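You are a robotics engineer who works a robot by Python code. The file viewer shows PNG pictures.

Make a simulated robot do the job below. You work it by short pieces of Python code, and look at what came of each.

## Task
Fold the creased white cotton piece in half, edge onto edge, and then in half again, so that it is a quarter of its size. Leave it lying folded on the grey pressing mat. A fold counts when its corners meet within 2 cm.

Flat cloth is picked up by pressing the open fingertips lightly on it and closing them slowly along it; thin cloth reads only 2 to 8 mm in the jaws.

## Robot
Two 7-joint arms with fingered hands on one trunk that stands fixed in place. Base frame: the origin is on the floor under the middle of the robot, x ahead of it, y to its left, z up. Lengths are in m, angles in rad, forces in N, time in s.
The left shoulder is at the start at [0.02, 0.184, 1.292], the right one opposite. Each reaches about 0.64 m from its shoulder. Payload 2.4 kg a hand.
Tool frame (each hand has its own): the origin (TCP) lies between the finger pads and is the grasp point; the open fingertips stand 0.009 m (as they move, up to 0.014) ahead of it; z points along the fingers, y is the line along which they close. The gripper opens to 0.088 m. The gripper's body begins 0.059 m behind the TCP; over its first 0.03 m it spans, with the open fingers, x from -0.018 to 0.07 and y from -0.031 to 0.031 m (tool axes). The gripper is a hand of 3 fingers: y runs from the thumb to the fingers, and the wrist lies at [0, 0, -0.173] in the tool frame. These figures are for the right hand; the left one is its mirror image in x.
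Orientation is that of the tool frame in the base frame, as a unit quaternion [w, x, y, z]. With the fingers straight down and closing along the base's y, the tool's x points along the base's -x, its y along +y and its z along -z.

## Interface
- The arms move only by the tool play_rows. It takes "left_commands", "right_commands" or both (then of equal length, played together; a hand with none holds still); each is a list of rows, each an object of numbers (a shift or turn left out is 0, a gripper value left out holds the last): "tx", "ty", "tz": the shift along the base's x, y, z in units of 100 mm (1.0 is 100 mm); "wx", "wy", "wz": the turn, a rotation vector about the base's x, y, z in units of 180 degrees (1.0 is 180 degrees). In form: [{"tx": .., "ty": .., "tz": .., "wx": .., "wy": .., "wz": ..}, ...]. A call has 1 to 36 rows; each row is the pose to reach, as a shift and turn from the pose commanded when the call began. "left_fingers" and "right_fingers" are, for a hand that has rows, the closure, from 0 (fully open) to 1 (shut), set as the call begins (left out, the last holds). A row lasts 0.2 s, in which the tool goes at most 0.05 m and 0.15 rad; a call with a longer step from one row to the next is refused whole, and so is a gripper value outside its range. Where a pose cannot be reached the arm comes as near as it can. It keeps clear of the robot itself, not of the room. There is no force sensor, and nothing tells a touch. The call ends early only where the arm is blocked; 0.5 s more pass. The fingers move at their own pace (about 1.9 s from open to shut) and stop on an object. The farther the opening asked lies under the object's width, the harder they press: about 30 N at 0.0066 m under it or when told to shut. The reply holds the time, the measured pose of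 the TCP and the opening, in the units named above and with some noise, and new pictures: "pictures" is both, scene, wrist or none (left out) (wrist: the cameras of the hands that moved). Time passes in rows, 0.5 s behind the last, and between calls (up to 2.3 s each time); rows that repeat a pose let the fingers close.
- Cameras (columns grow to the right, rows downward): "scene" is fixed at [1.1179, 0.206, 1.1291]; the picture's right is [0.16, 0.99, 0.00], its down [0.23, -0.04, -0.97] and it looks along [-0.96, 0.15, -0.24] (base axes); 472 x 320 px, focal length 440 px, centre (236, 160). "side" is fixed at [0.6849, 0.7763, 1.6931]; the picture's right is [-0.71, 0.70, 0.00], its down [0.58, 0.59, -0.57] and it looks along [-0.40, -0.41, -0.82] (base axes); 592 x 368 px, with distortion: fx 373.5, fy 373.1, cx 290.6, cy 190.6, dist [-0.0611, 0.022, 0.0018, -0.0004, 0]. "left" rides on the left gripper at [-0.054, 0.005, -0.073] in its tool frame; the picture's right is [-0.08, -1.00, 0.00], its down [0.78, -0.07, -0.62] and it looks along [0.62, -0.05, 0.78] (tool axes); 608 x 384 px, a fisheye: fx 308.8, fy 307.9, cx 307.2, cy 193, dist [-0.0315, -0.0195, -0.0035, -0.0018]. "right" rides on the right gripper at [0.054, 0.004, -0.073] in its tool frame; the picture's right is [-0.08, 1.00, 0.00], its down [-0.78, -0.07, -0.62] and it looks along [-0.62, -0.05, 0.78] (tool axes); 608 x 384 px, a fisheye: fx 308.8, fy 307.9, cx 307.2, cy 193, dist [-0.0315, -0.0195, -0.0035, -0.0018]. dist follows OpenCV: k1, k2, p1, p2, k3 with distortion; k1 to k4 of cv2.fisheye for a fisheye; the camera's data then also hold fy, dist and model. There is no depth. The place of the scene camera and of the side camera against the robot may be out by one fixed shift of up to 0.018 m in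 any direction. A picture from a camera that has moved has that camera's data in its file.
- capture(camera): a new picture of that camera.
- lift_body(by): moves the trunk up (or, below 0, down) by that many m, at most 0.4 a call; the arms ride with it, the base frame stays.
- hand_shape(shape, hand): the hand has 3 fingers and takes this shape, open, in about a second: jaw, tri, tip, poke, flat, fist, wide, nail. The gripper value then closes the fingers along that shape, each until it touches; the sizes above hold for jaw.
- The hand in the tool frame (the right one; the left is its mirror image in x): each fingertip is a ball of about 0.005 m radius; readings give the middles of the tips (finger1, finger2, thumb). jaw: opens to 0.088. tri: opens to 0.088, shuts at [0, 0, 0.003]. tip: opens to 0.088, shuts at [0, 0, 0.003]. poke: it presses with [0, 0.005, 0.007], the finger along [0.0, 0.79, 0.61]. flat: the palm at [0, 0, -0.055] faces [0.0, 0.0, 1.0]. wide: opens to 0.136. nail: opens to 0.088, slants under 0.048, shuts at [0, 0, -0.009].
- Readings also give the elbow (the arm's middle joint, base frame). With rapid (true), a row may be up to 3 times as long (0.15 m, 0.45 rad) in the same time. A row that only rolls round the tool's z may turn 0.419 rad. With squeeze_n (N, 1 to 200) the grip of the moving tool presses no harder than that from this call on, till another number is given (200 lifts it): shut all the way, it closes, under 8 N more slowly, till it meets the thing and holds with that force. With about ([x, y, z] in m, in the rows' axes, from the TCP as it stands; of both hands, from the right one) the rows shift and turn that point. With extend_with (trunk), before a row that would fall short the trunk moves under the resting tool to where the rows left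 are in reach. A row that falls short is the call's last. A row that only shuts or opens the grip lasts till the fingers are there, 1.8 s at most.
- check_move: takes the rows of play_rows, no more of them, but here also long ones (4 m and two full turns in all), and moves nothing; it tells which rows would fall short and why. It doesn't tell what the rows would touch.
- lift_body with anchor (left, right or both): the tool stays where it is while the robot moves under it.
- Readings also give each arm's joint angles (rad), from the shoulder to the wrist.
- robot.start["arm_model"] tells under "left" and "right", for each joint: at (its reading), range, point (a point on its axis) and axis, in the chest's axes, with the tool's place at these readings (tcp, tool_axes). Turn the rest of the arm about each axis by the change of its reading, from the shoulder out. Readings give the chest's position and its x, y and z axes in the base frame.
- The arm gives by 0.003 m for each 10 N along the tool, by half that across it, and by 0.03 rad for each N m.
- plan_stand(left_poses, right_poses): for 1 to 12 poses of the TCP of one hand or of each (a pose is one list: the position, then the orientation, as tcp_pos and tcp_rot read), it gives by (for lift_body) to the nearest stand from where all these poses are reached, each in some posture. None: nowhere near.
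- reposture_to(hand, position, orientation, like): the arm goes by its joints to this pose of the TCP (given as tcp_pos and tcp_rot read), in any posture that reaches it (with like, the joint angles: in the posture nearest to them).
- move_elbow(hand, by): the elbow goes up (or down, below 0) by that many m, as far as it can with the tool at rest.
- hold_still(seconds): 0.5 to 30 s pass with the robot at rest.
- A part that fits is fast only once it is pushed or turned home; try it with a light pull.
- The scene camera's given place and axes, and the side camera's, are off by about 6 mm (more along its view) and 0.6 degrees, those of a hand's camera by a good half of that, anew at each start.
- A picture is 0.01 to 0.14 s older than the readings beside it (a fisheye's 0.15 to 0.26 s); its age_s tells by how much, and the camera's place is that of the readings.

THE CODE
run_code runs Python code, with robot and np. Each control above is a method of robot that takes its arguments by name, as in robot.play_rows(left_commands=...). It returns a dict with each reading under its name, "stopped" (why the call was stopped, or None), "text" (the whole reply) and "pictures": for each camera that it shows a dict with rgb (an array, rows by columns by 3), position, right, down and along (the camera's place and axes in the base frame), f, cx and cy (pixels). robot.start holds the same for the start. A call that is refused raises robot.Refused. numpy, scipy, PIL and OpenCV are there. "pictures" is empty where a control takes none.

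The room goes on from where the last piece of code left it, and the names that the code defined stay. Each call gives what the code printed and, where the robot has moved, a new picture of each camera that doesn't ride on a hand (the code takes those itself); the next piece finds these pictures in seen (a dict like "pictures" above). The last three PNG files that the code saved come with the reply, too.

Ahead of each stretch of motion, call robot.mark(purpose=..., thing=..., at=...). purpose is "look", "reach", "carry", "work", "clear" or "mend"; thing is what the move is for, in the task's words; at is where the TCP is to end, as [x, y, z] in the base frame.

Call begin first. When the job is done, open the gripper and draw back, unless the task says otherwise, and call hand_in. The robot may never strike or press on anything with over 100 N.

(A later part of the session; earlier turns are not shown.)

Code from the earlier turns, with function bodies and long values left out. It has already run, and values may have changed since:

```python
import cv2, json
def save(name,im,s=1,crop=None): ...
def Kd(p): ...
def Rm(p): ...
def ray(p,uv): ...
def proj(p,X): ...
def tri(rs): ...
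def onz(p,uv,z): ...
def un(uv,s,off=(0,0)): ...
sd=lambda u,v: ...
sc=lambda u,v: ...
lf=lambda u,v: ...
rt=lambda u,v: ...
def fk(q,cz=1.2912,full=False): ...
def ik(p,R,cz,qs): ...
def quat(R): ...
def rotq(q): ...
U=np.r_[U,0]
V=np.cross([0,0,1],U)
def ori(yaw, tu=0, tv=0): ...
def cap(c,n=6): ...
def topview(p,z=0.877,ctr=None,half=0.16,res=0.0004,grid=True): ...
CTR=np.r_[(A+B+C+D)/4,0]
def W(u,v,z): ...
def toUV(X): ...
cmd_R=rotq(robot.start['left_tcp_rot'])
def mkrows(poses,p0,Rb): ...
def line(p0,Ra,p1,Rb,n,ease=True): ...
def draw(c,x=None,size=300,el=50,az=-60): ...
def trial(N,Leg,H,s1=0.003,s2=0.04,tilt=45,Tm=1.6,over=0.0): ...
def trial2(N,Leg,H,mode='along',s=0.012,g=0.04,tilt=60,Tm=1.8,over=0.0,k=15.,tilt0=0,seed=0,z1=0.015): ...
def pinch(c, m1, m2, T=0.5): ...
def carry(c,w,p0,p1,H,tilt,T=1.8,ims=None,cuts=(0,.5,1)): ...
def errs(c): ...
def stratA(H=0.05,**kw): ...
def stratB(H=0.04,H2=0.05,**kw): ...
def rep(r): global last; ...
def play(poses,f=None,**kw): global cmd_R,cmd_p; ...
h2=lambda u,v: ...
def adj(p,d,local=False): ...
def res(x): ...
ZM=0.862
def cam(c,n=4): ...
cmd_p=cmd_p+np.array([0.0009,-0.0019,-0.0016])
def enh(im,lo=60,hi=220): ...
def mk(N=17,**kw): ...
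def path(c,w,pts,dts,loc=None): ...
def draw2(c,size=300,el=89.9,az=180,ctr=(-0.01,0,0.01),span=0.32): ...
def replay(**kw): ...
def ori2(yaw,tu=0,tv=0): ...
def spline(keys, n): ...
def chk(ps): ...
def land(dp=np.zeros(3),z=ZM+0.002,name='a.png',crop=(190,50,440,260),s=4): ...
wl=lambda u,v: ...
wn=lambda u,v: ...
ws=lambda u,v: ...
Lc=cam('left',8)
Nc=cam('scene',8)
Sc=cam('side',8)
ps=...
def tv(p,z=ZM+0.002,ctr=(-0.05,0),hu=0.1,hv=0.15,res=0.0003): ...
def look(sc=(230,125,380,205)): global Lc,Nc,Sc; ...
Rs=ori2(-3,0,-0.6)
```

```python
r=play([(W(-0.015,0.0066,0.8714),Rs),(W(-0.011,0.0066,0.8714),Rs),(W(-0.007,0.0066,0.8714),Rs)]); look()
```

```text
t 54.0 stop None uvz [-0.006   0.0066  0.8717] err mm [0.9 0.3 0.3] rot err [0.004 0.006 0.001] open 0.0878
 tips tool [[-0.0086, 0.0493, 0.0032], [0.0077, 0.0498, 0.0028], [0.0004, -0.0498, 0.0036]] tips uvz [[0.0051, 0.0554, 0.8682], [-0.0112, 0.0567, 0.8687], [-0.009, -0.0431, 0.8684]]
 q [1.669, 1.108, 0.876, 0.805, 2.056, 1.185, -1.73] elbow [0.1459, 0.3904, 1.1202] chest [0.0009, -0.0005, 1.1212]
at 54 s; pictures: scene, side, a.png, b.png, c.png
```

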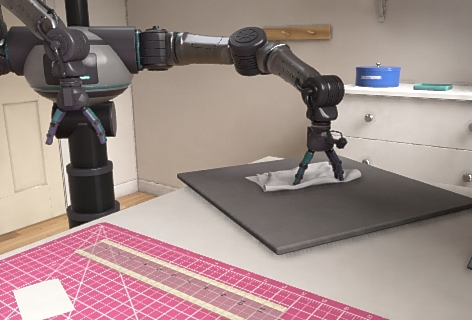

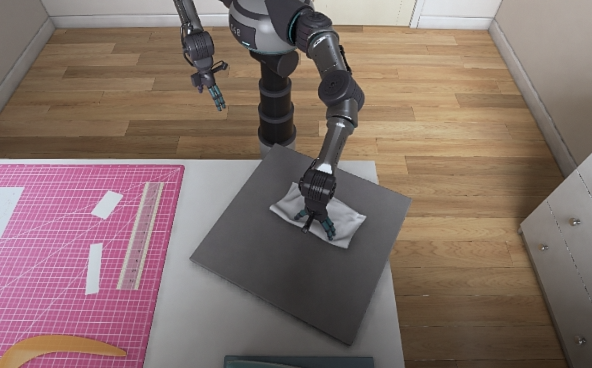

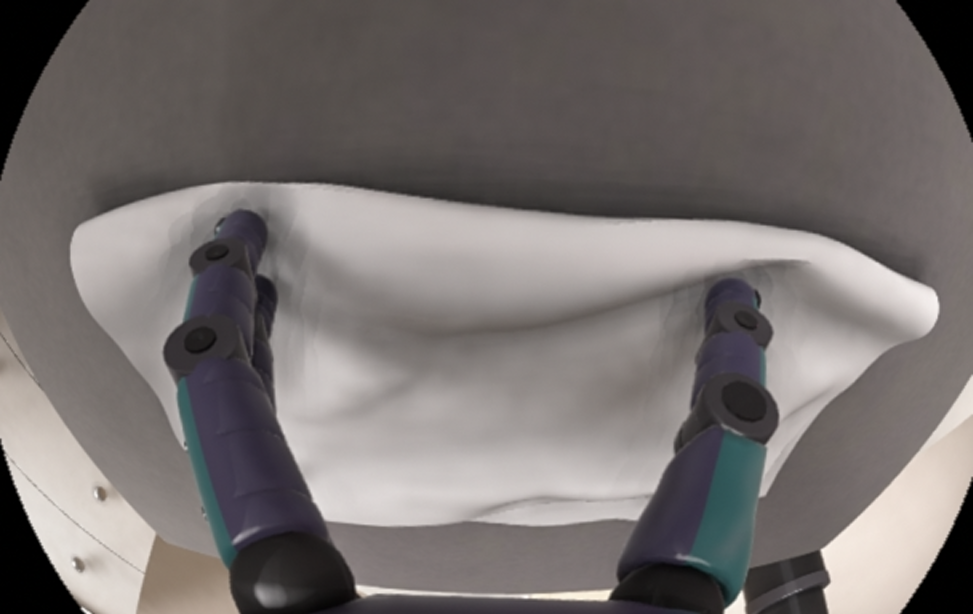

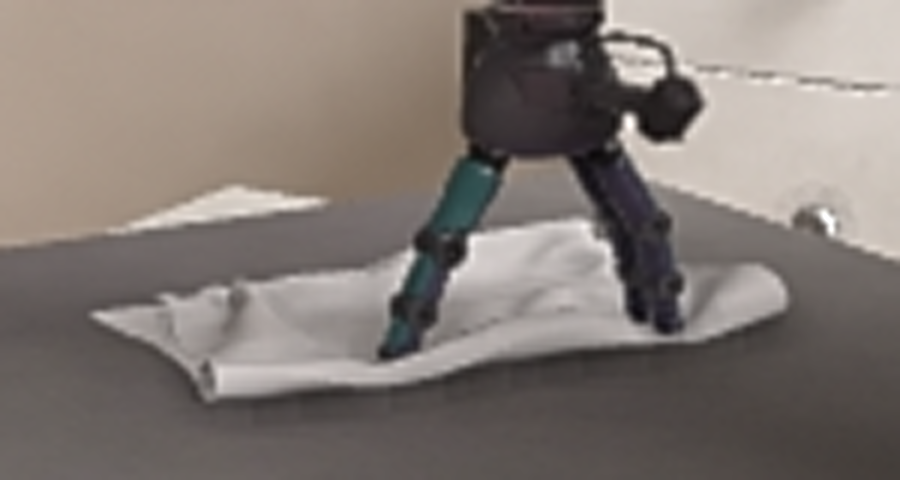

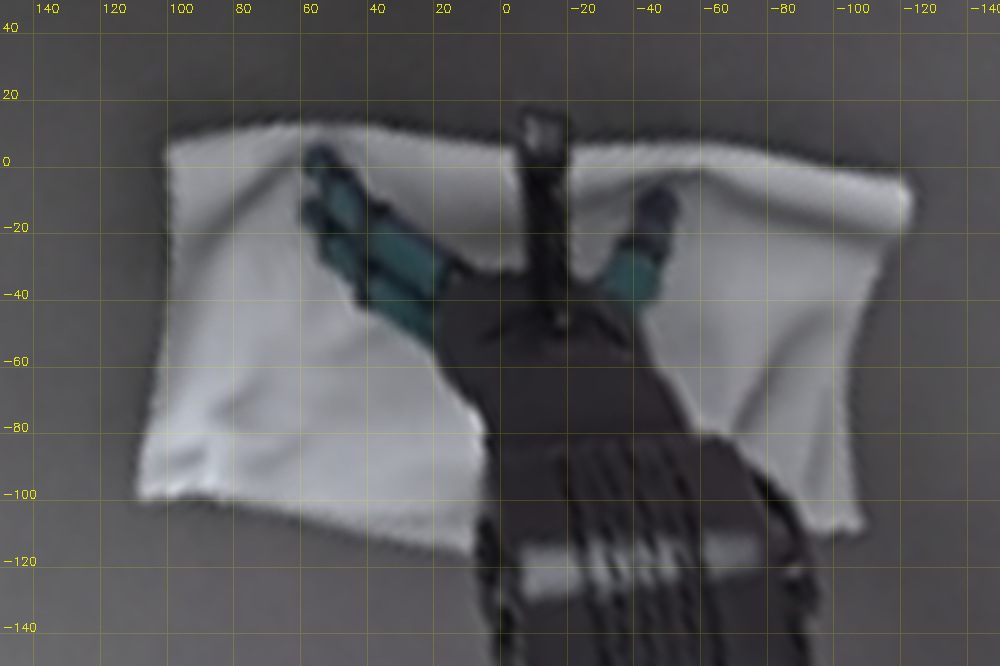

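```python
ps=[(cmd_p+[0,0,0.006],Rs)]
p_,R_=cmd_p,cmd_R; cmd_p=ps[0][0]
ps+=spline([(W(-0.012,0.003,0.897),ori2(-3,4)),(W(-0.04,-0.02,0.925),ori2(-3,13)),(W(-0.07,-0.045,0.945),ori2(-3,22))],7); cmd_p=p_
robot.mark(purpose='reach',thing='white cotton piece',at=[float(x) for x in ps[-1][0]])
if chk(ps): r=play(ps); look()
```

```text
every row is in reach
left fingertips at the last pose, as now bent (base frame): [[0.278, 0.475, 0.946], [0.264, 0.472, 0.94], [0.297, 0.378, 0.943]]
t 56.4 stop None uvz [-0.0703 -0.0448  0.945 ] err mm [-0.4  0.1  0. ] rot err [0.002 0.002 0.004] open 0.0878
 tips tool [[-0.0086, 0.0493, 0.0032], [0.0077, 0.0498, 0.0028], [0.0004, -0.0498, 0.0036]] tips uvz [[-0.0588, 0.004, 0.9454], [-0.074, 0.0052, 0.9397], [-0.0718, -0.0946, 0.9414]]
 q [2.222, 1.815, 0.976, 1.948, 1.285, 1.318, -1.124] elbow [-0.0025, 0.4205, 1.0896] chest [0.0008, -0.0004, 1.1212]
at 56 s; pictures: scene, side, a.png, b.png, c.png
```

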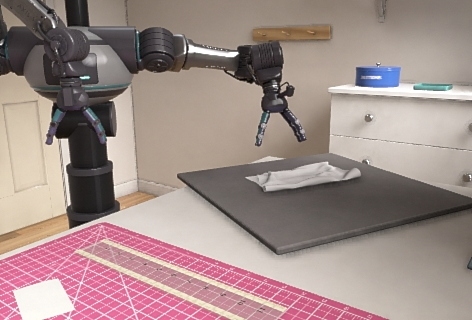

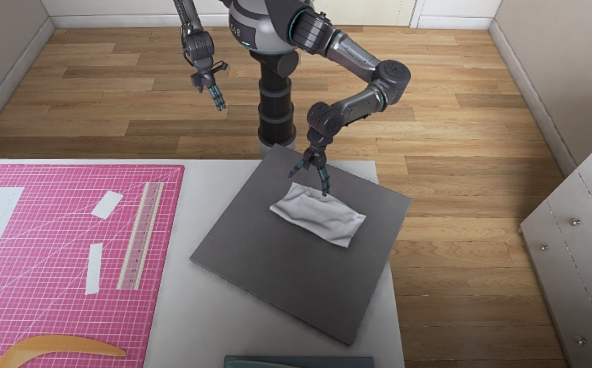

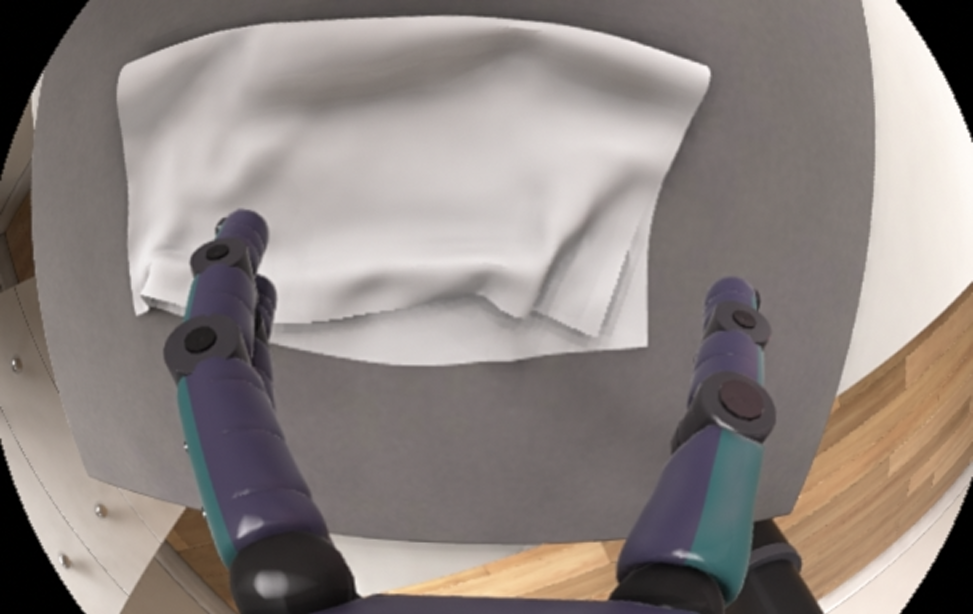

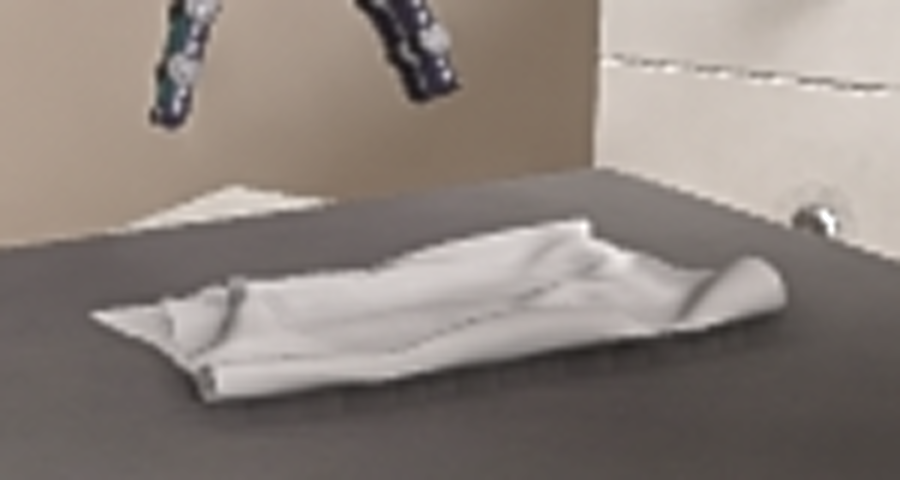

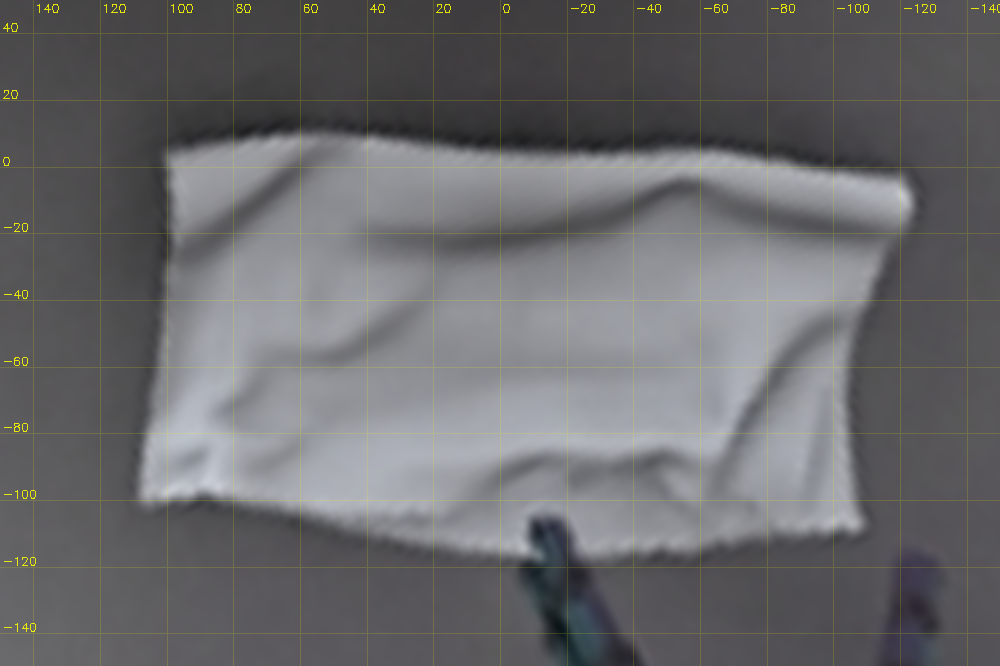

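```python
Lc=cam('left',8);Nc=cam('scene',8);Sc=cam('side',8)
save('a.png',np.hstack([enh(Lc['rgb'],70,240)[110:230,60:140],enh(Lc['rgb'],70,240)[110:230,280:420]]),6); save('b.png',enh(Nc['rgb'],50,220),10,(238,148,365,195)); save('c.png',tv(Lc))
X,e=tri([ray(Lc,un((598,337),1.6)),ray(Nc,un((160,297),6,(230,125)))]); print('D',toUV(X),e)
X,e=tri([ray(Lc,un((648,347),1.6)),ray(Nc,un((90,315),6,(230,125)))]); print('A',toUV(X),e)
print('C',toUV(onz(Lc,un((137,317),1.6),ZM+0.002)))
```

```text
D [-0.1033 -0.0836  0.8705] [0.0025, 0.0025]
A [-0.1098 -0.1065  0.8652] [0.0014, 0.0014]
C [-0.1048  0.1081  0.864 ]
at 56 s; pictures: a.png, b.png, c.png
```

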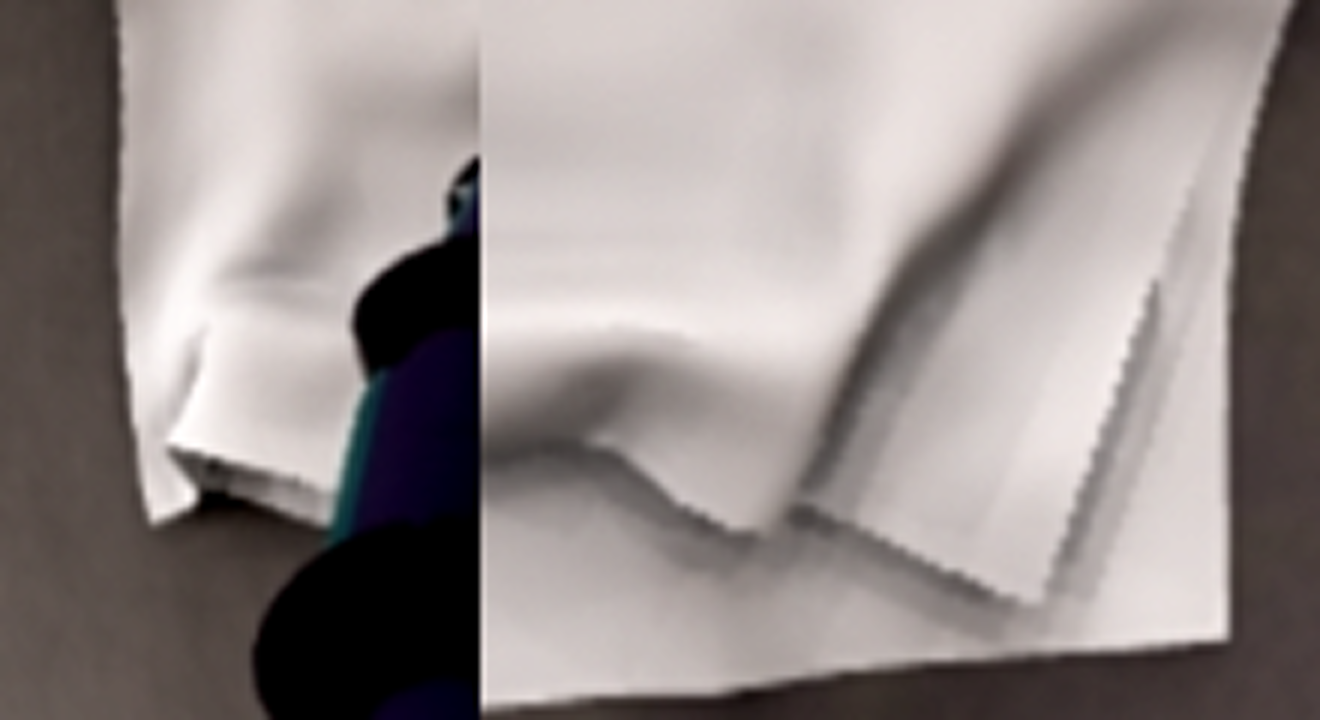

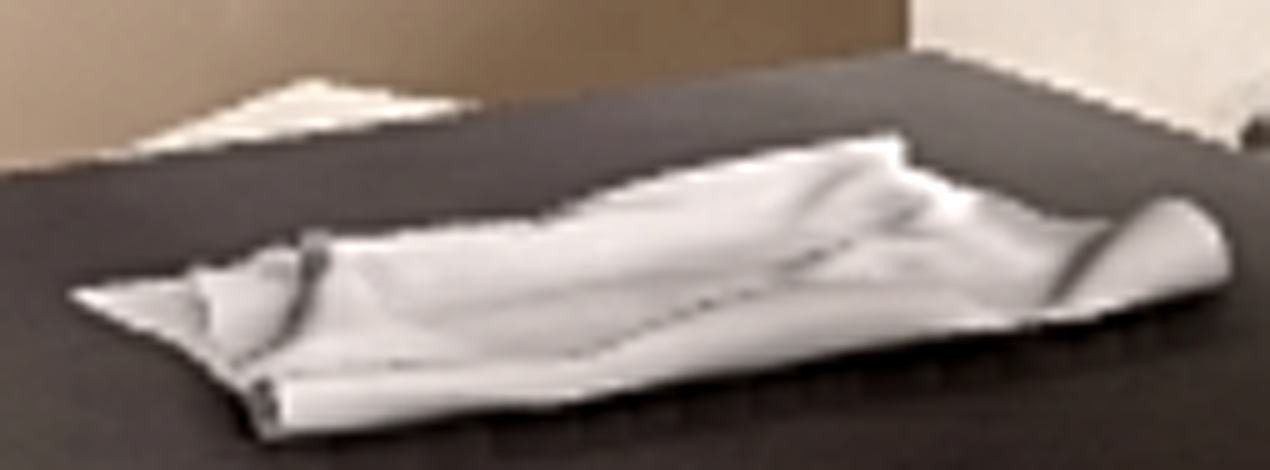

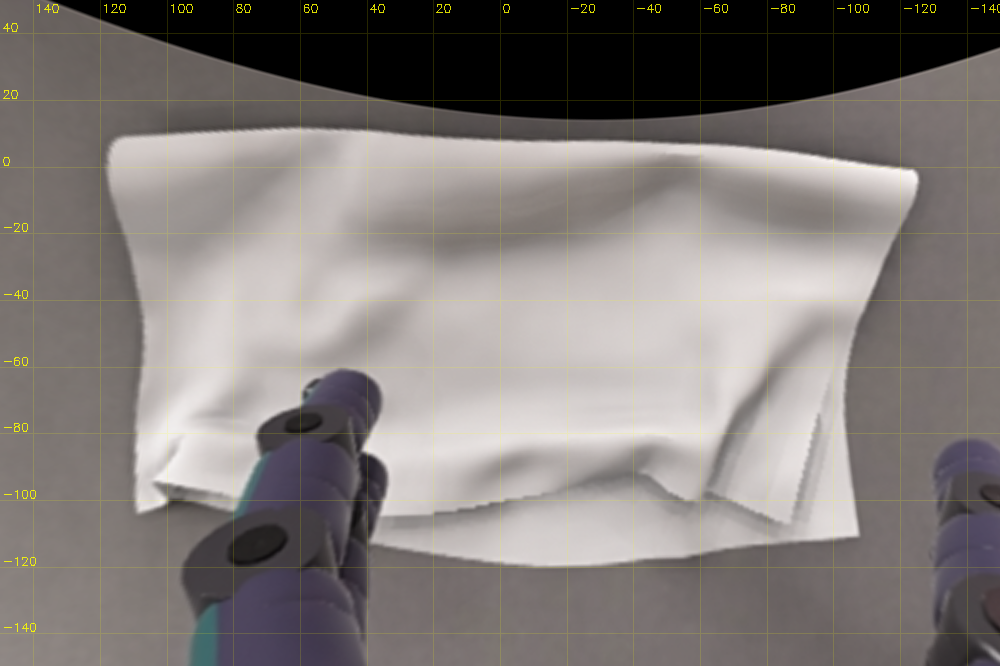

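```python
Rs=ori2(-14,0,0); g=W(-0.0858,-0.0548,0.8702)
ps=spline([(W(-0.081,-0.052,0.915),ori2(-10,8)),(g+[0,0,0.016],Rs)],7)+[(g+[0,0,0.006],Rs),(g+[0,0,0.0015],Rs),(g,Rs)]
if chk(ps):
    robot.mark(purpose='mend',thing='white cotton piece',at=[float(x) for x in g])
    r=play(ps,f=0.555); look()
```

```text
every row is in reach
left fingertips at the last pose, as now bent (base frame): [[0.275, 0.461, 0.868], [0.259, 0.461, 0.868], [0.274, 0.362, 0.868]]
t 58.8 stop None uvz [-0.086  -0.0527  0.872 ] err mm [-0.8  1.9  1.8] rot err [ 0.006 -0.002  0.004] open 0.0389
 tips tool [[-0.0086, 0.0246, 0.0028], [0.0085, 0.0258, 0.0022], [-0.0002, -0.0252, 0.0033]] tips uvz [[-0.0718, -0.0309, 0.8694], [-0.0881, -0.0256, 0.8699], [-0.0918, -0.0772, 0.8686]]
 q [2.046, 1.487, 0.744, 1.679, 1.566, 1.213, -1.323] elbow [0.0621, 0.4227, 1.1203] chest [0.0007, -0.0006, 1.1213]
at 59 s; pictures: scene, side, a.png, b.png, c.png
```

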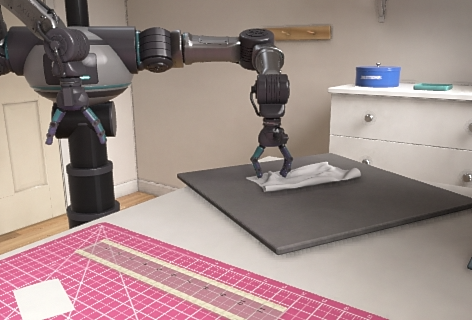

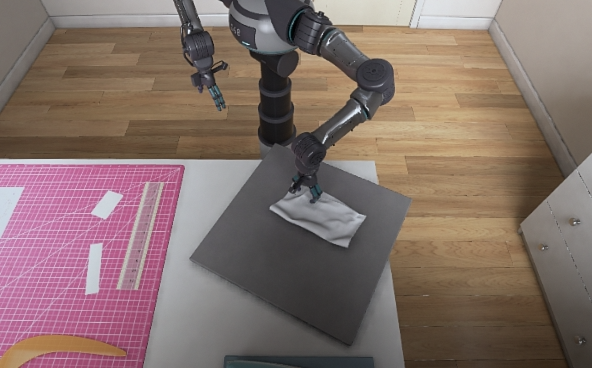

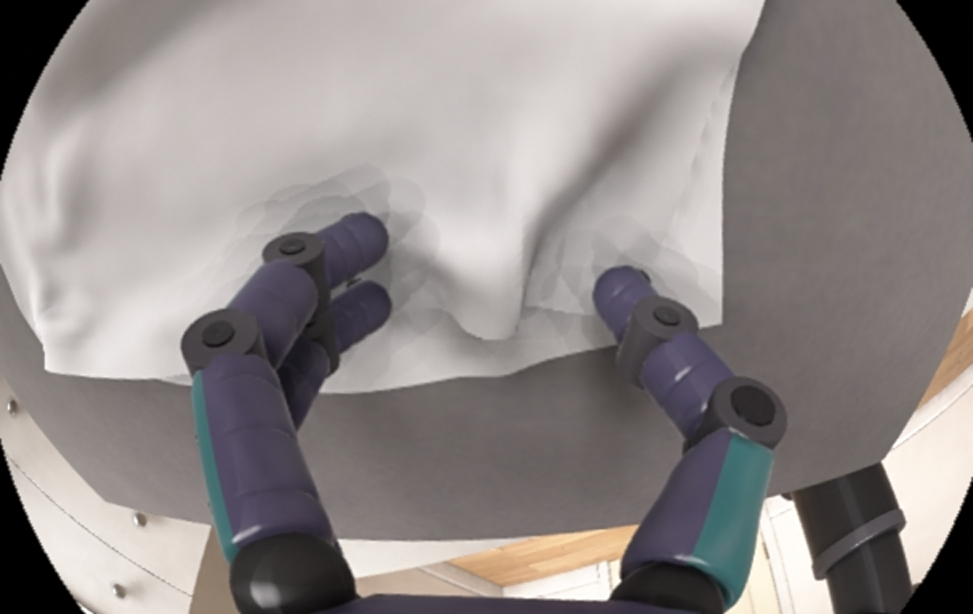

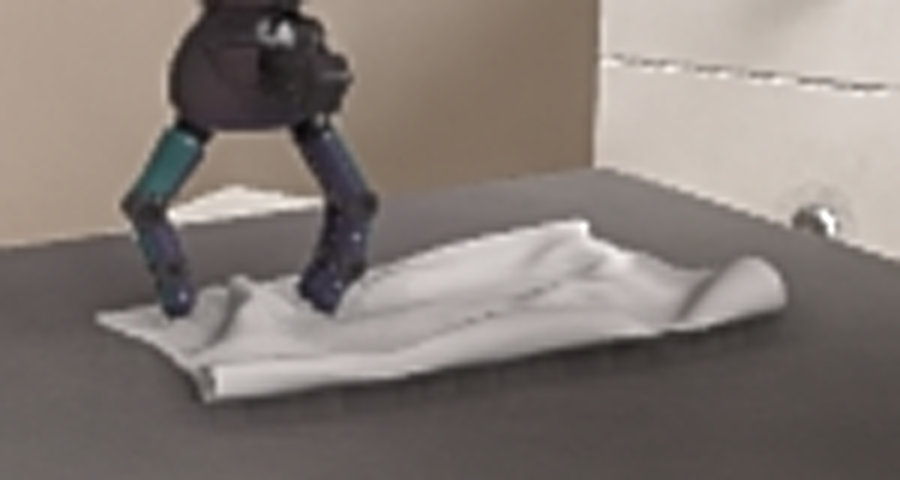

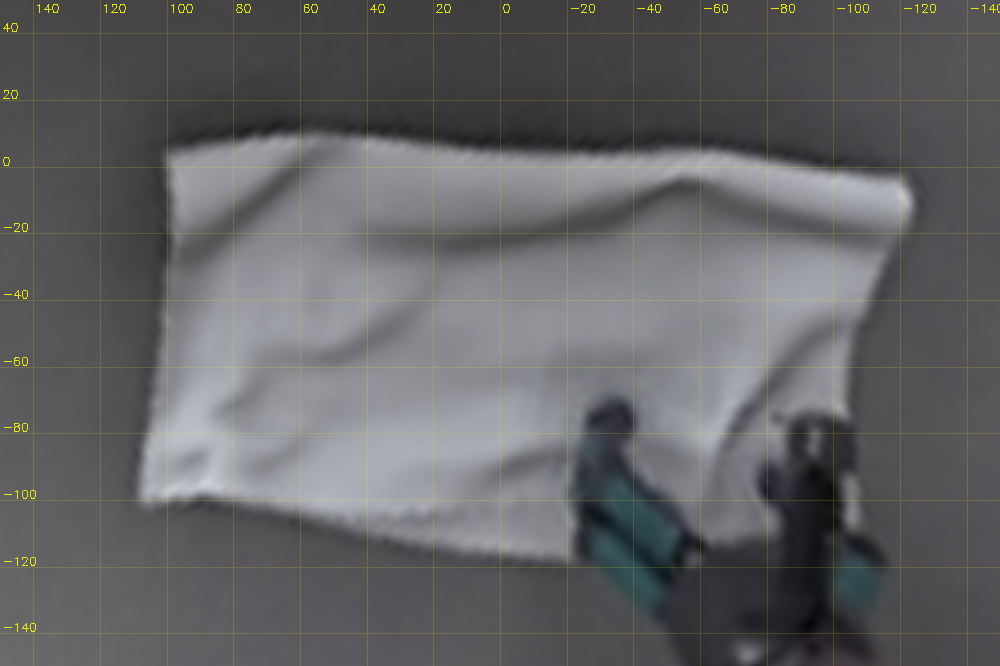

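```python
Rs=ori2(-14,0,-0.7); dv=Rs[:,1]*[1,1,0]
g=cmd_p+[0,0,-0.0016]
r=play([(g,Rs)])
r=play([(g-0.005*dv,Rs),(g-0.010*dv,Rs),(g-0.012*dv,Rs)],f=0.305); look()
```

```text
t 59.5 stop None uvz [-0.0858 -0.0526  0.8718] err mm [-0.7  2.1  3.2] rot err [0.01  0.001 0.004] open 0.0392
 tips tool [[-0.0086, 0.0246, 0.0028], [0.0085, 0.0258, 0.0022], [0.0, -0.0266, 0.0032]] tips uvz [[-0.0716, -0.0307, 0.869], [-0.0879, -0.0255, 0.8695], [-0.0922, -0.0784, 0.8687]]
 q [2.042, 1.482, 0.742, 1.669, 1.578, 1.21, -1.332] elbow [0.0646, 0.4211, 1.1209] chest [-0.0004, -0.0009, 1.1213]
t 60.6 stop None uvz [-0.0885 -0.0671  0.8714] err mm [ 0.4 -0.6  2.8] rot err [0.008 0.001 0.002] open 0.0669
 tips tool [[-0.0081, 0.0416, 0.003], [0.0081, 0.0425, 0.0028], [-0.0006, -0.0358, 0.0028]] tips uvz [[-0.0707, -0.0287, 0.8682], [-0.0862, -0.0239, 0.8684], [-0.0965, -0.102, 0.8687]]
 q [2.042, 1.475, 0.738, 1.717, 1.564, 1.204, -1.276] elbow [0.063, 0.4198, 1.1257] chest [0.0, -0.0007, 1.1212]
at 61 s; pictures: scene, side, a.png, b.png, c.png
```

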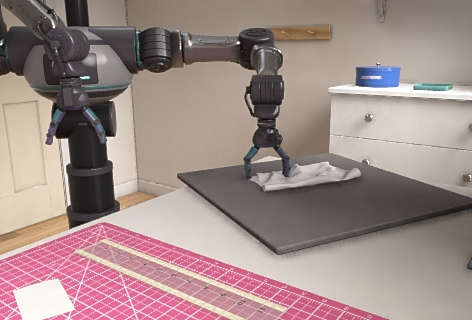

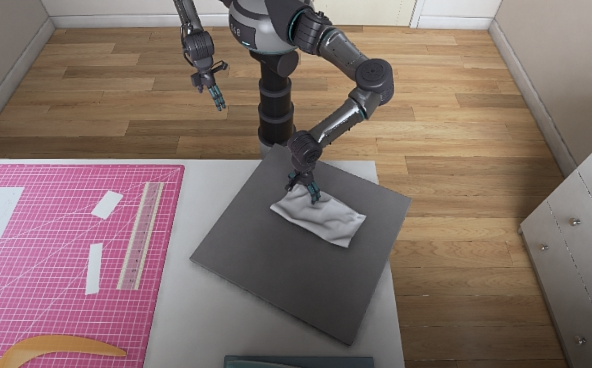

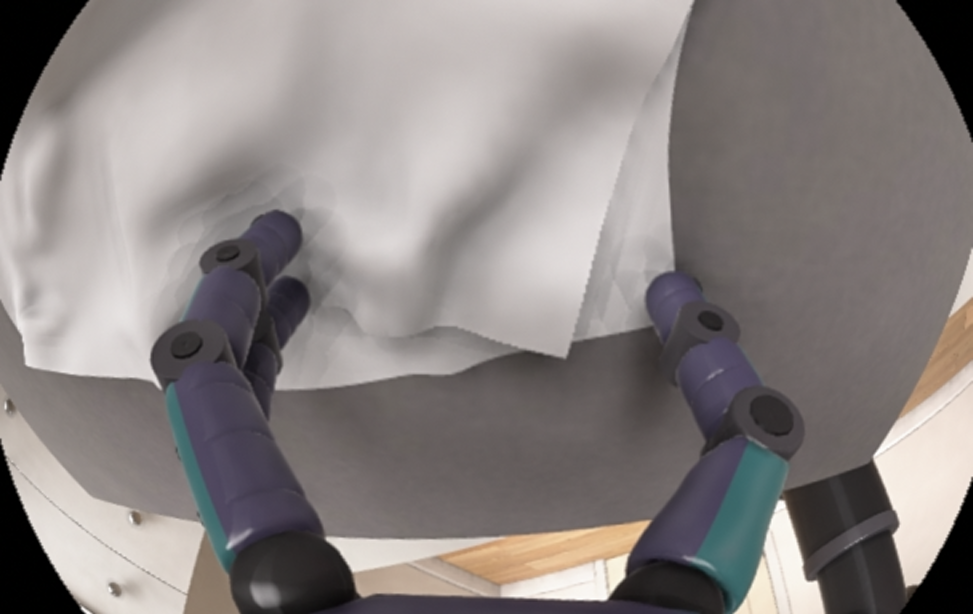

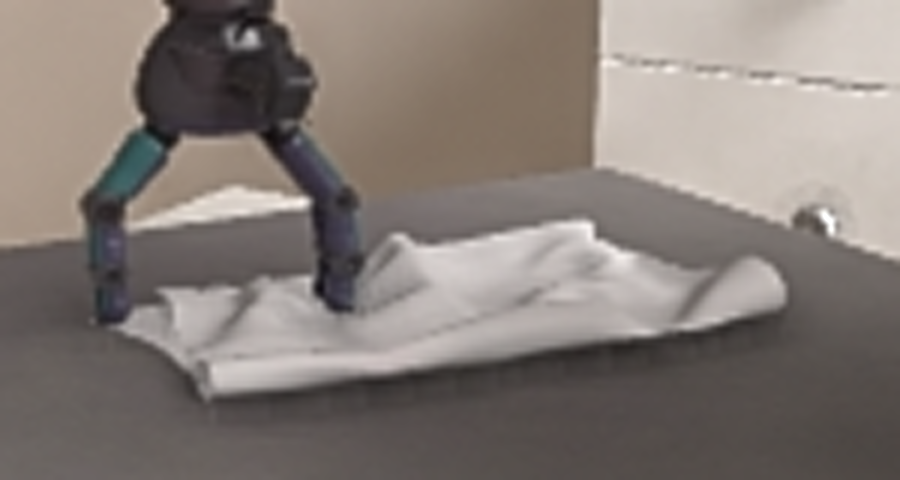

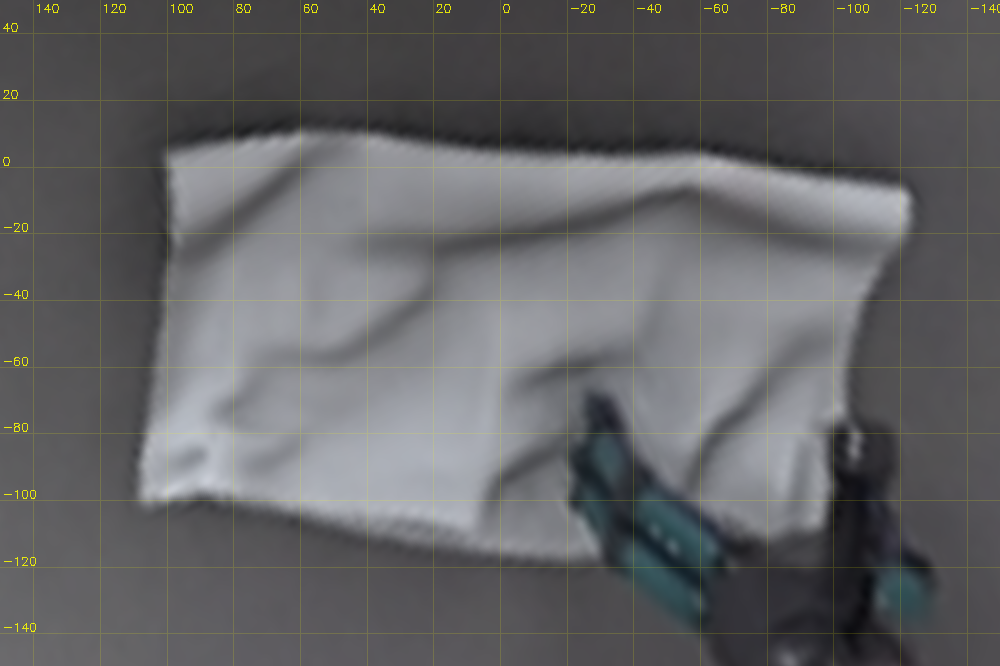

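```python
Lk=Lc; print('D',toUV(onz(Lc,un((567,358),1.6),ZM+0.010)),'A edge',toUV(onz(Lc,un((646,329),1.6),ZM+0.002)),toUV(onz(Lc,un((673,270),1.6),ZM+0.002)))
ft=np.mean(last['left_fingertips'][:2],0); F=cmd_p+cmd_R@ft
Rn=ori2(-14,0,-6.5); F[2]=0.8662
ps=[(F-Rn@ft,Rn)]+[(F+s*(-0.002*U-0.019*V)-Rn@ft,Rn) for s in(0.25,0.6,0.85,1)]
r=play(ps); look()
```

```text
D [-0.1086 -0.0789  0.872 ] A edge [-0.1107 -0.0978  0.864 ] [-0.0953 -0.103   0.864 ]
t 62.1 stop None uvz [-0.0913 -0.0838  0.8748] err mm [-1.1  0.9  1. ] rot err [-0.001 -0.002 -0.002] open 0.0071
 tips tool [[-0.0084, 0.0094, 0.0023], [0.0081, 0.01, 0.0034], [-0.0008, -0.0034, 0.0019]] tips uvz [[-0.081, -0.077, 0.8715], [-0.0968, -0.0725, 0.8703], [-0.0914, -0.0874, 0.8733]]
 q [2.044, 1.47, 0.749, 1.707, 1.686, 1.185, -1.33] elbow [0.0648, 0.4219, 1.1261] chest [0.0006, 0.0006, 1.1212]
at 62 s; pictures: scene, side, a.png, b.png, c.png
```

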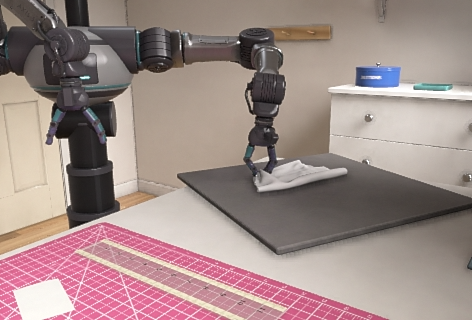

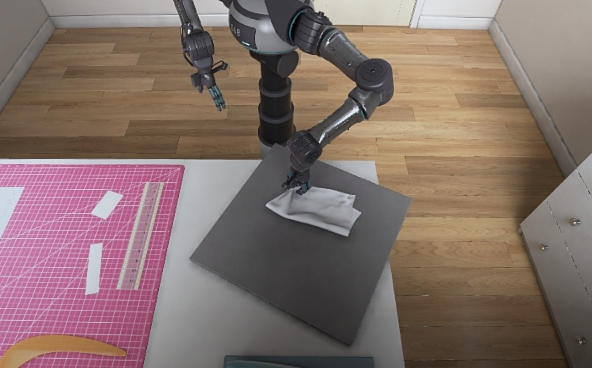

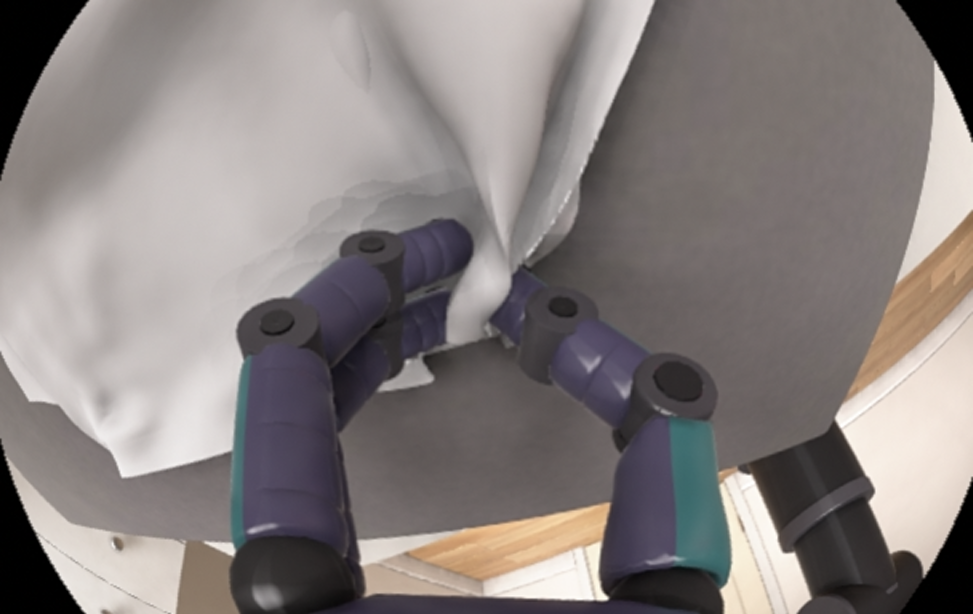

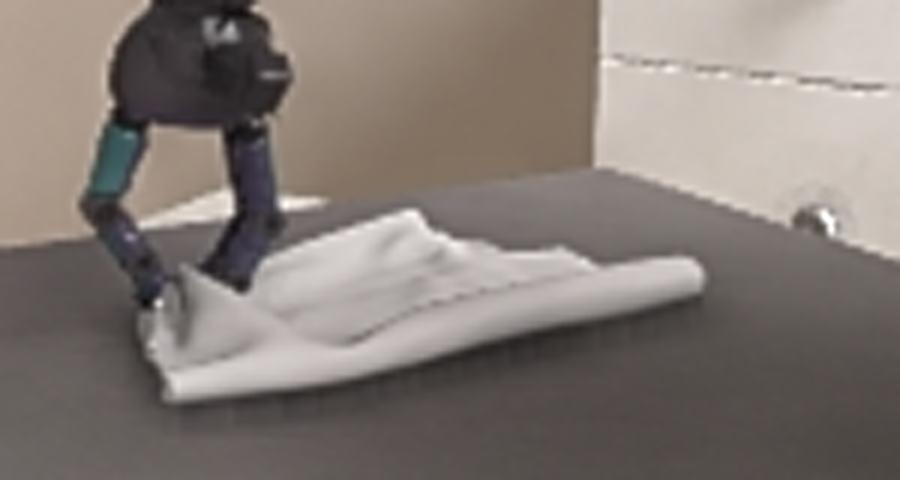

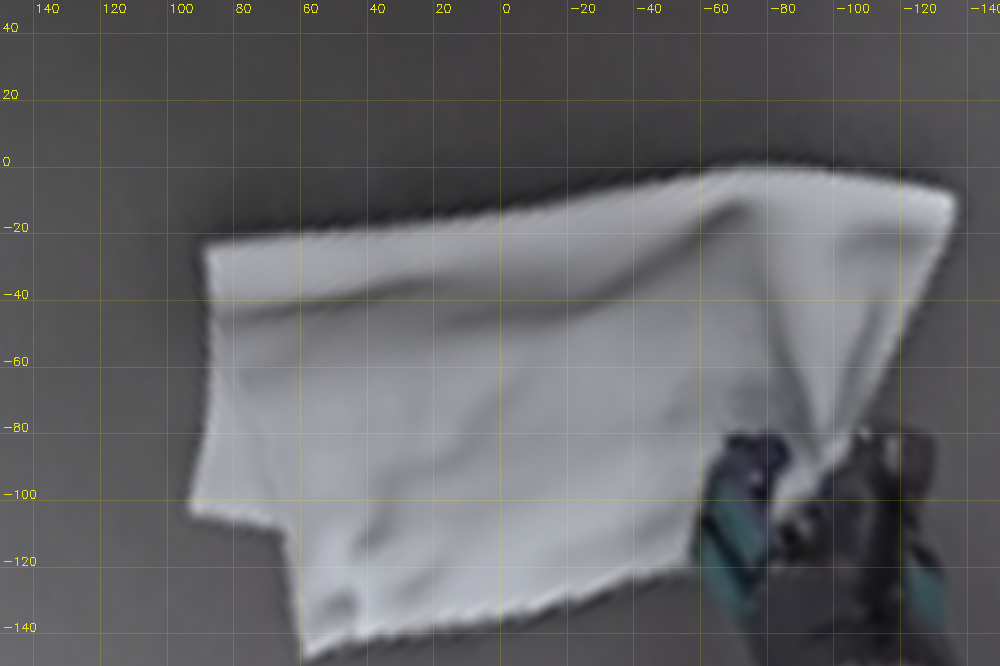

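```python
Lc=cam('left',8);Nc=cam('scene',8);Sc=cam('side',8)
save('a.png',enh(Lc['rgb'],40,220),5,(210,60,420,270)); save('b.png',enh(Nc['rgb'],40,220),10,(238,145,365,198)); save('c.png',enh(Sc['rgb'],40,200),10,(260,165,370,245))
```

```text
at 62 s; pictures: a.png, b.png, c.png
```

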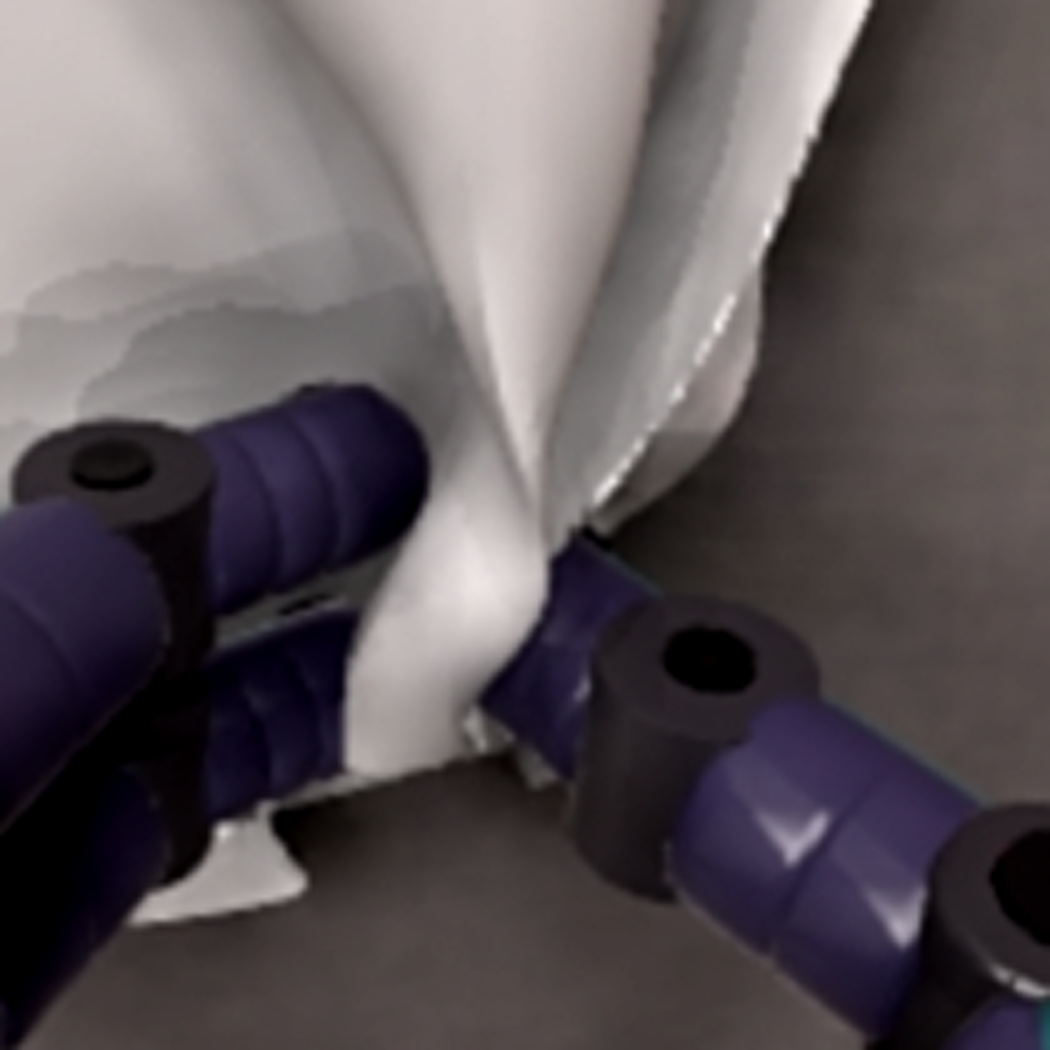

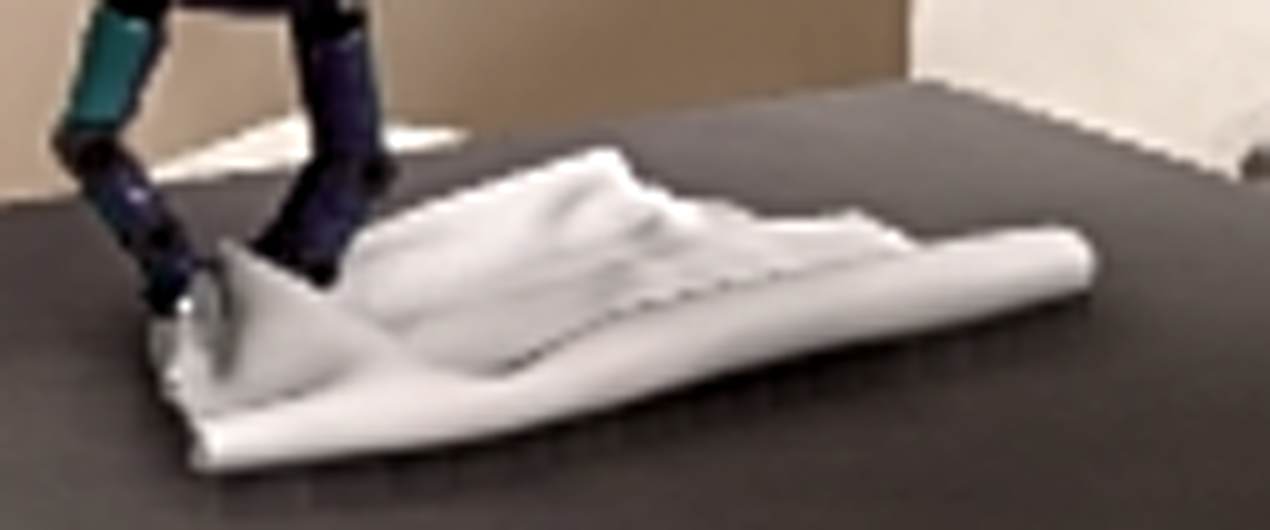

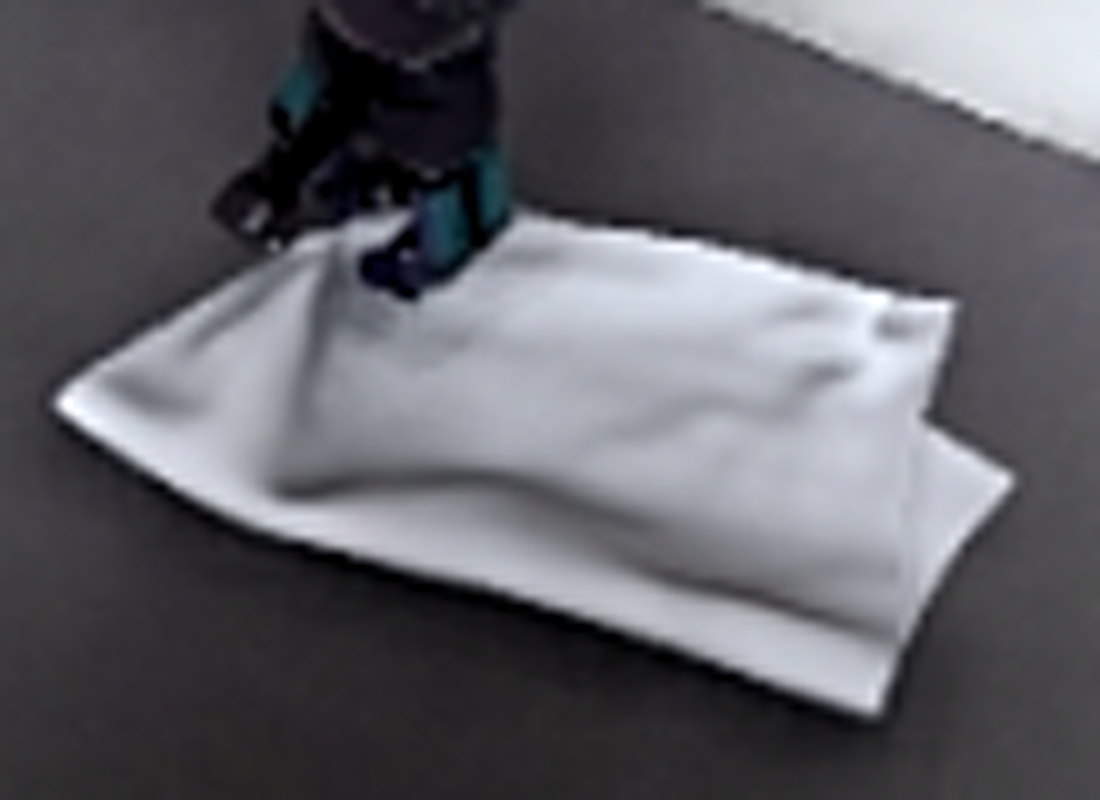

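```python
ps=[(cmd_p+[0,0,0.001],cmd_R),(cmd_p+[0,0,0.002],cmd_R),(cmd_p+[0,0,0.005],cmd_R)]
p_=cmd_p; cmd_p=ps[-1][0]
ps+=spline([(W(-0.09,-0.08,0.905),ori2(-12,4,-3)),(W(-0.082,-0.055,0.935),ori2(-6,15)),(W(-0.075,-0.02,0.95),ori2(0,22))],8); cmd_p=p_
robot.mark(purpose='mend',thing='white cotton piece',at=[float(x) for x in ps[-1][0]])
if chk(ps): r=play(ps,f=0.0); look()
```

```text
every row is in reach
left fingertips at the last pose, as now bent (base frame): [[0.275, 0.46, 0.951], [0.261, 0.456, 0.945], [0.272, 0.444, 0.949]]
t 64.8 stop None uvz [-0.075  -0.0189  0.9507] err mm [-0.4  1.   0.7] rot err [-0.    -0.001 -0.004] open 0.0873
 tips tool [[-0.0079, 0.0499, 0.0045], [0.0079, 0.0469, 0.0044], [-0.0004, -0.0507, 0.0033]] tips uvz [[-0.0659, 0.0309, 0.9495], [-0.0805, 0.028, 0.9436], [-0.0736, -0.0696, 0.9478]]
 q [2.258, 1.881, 1.018, 1.909, 1.281, 1.381, -1.192] elbow [-0.0113, 0.4194, 1.08] chest [0.0006, 0.0006, 1.1212]
at 65 s; pictures: scene, side, a.png, b.png, c.png
```

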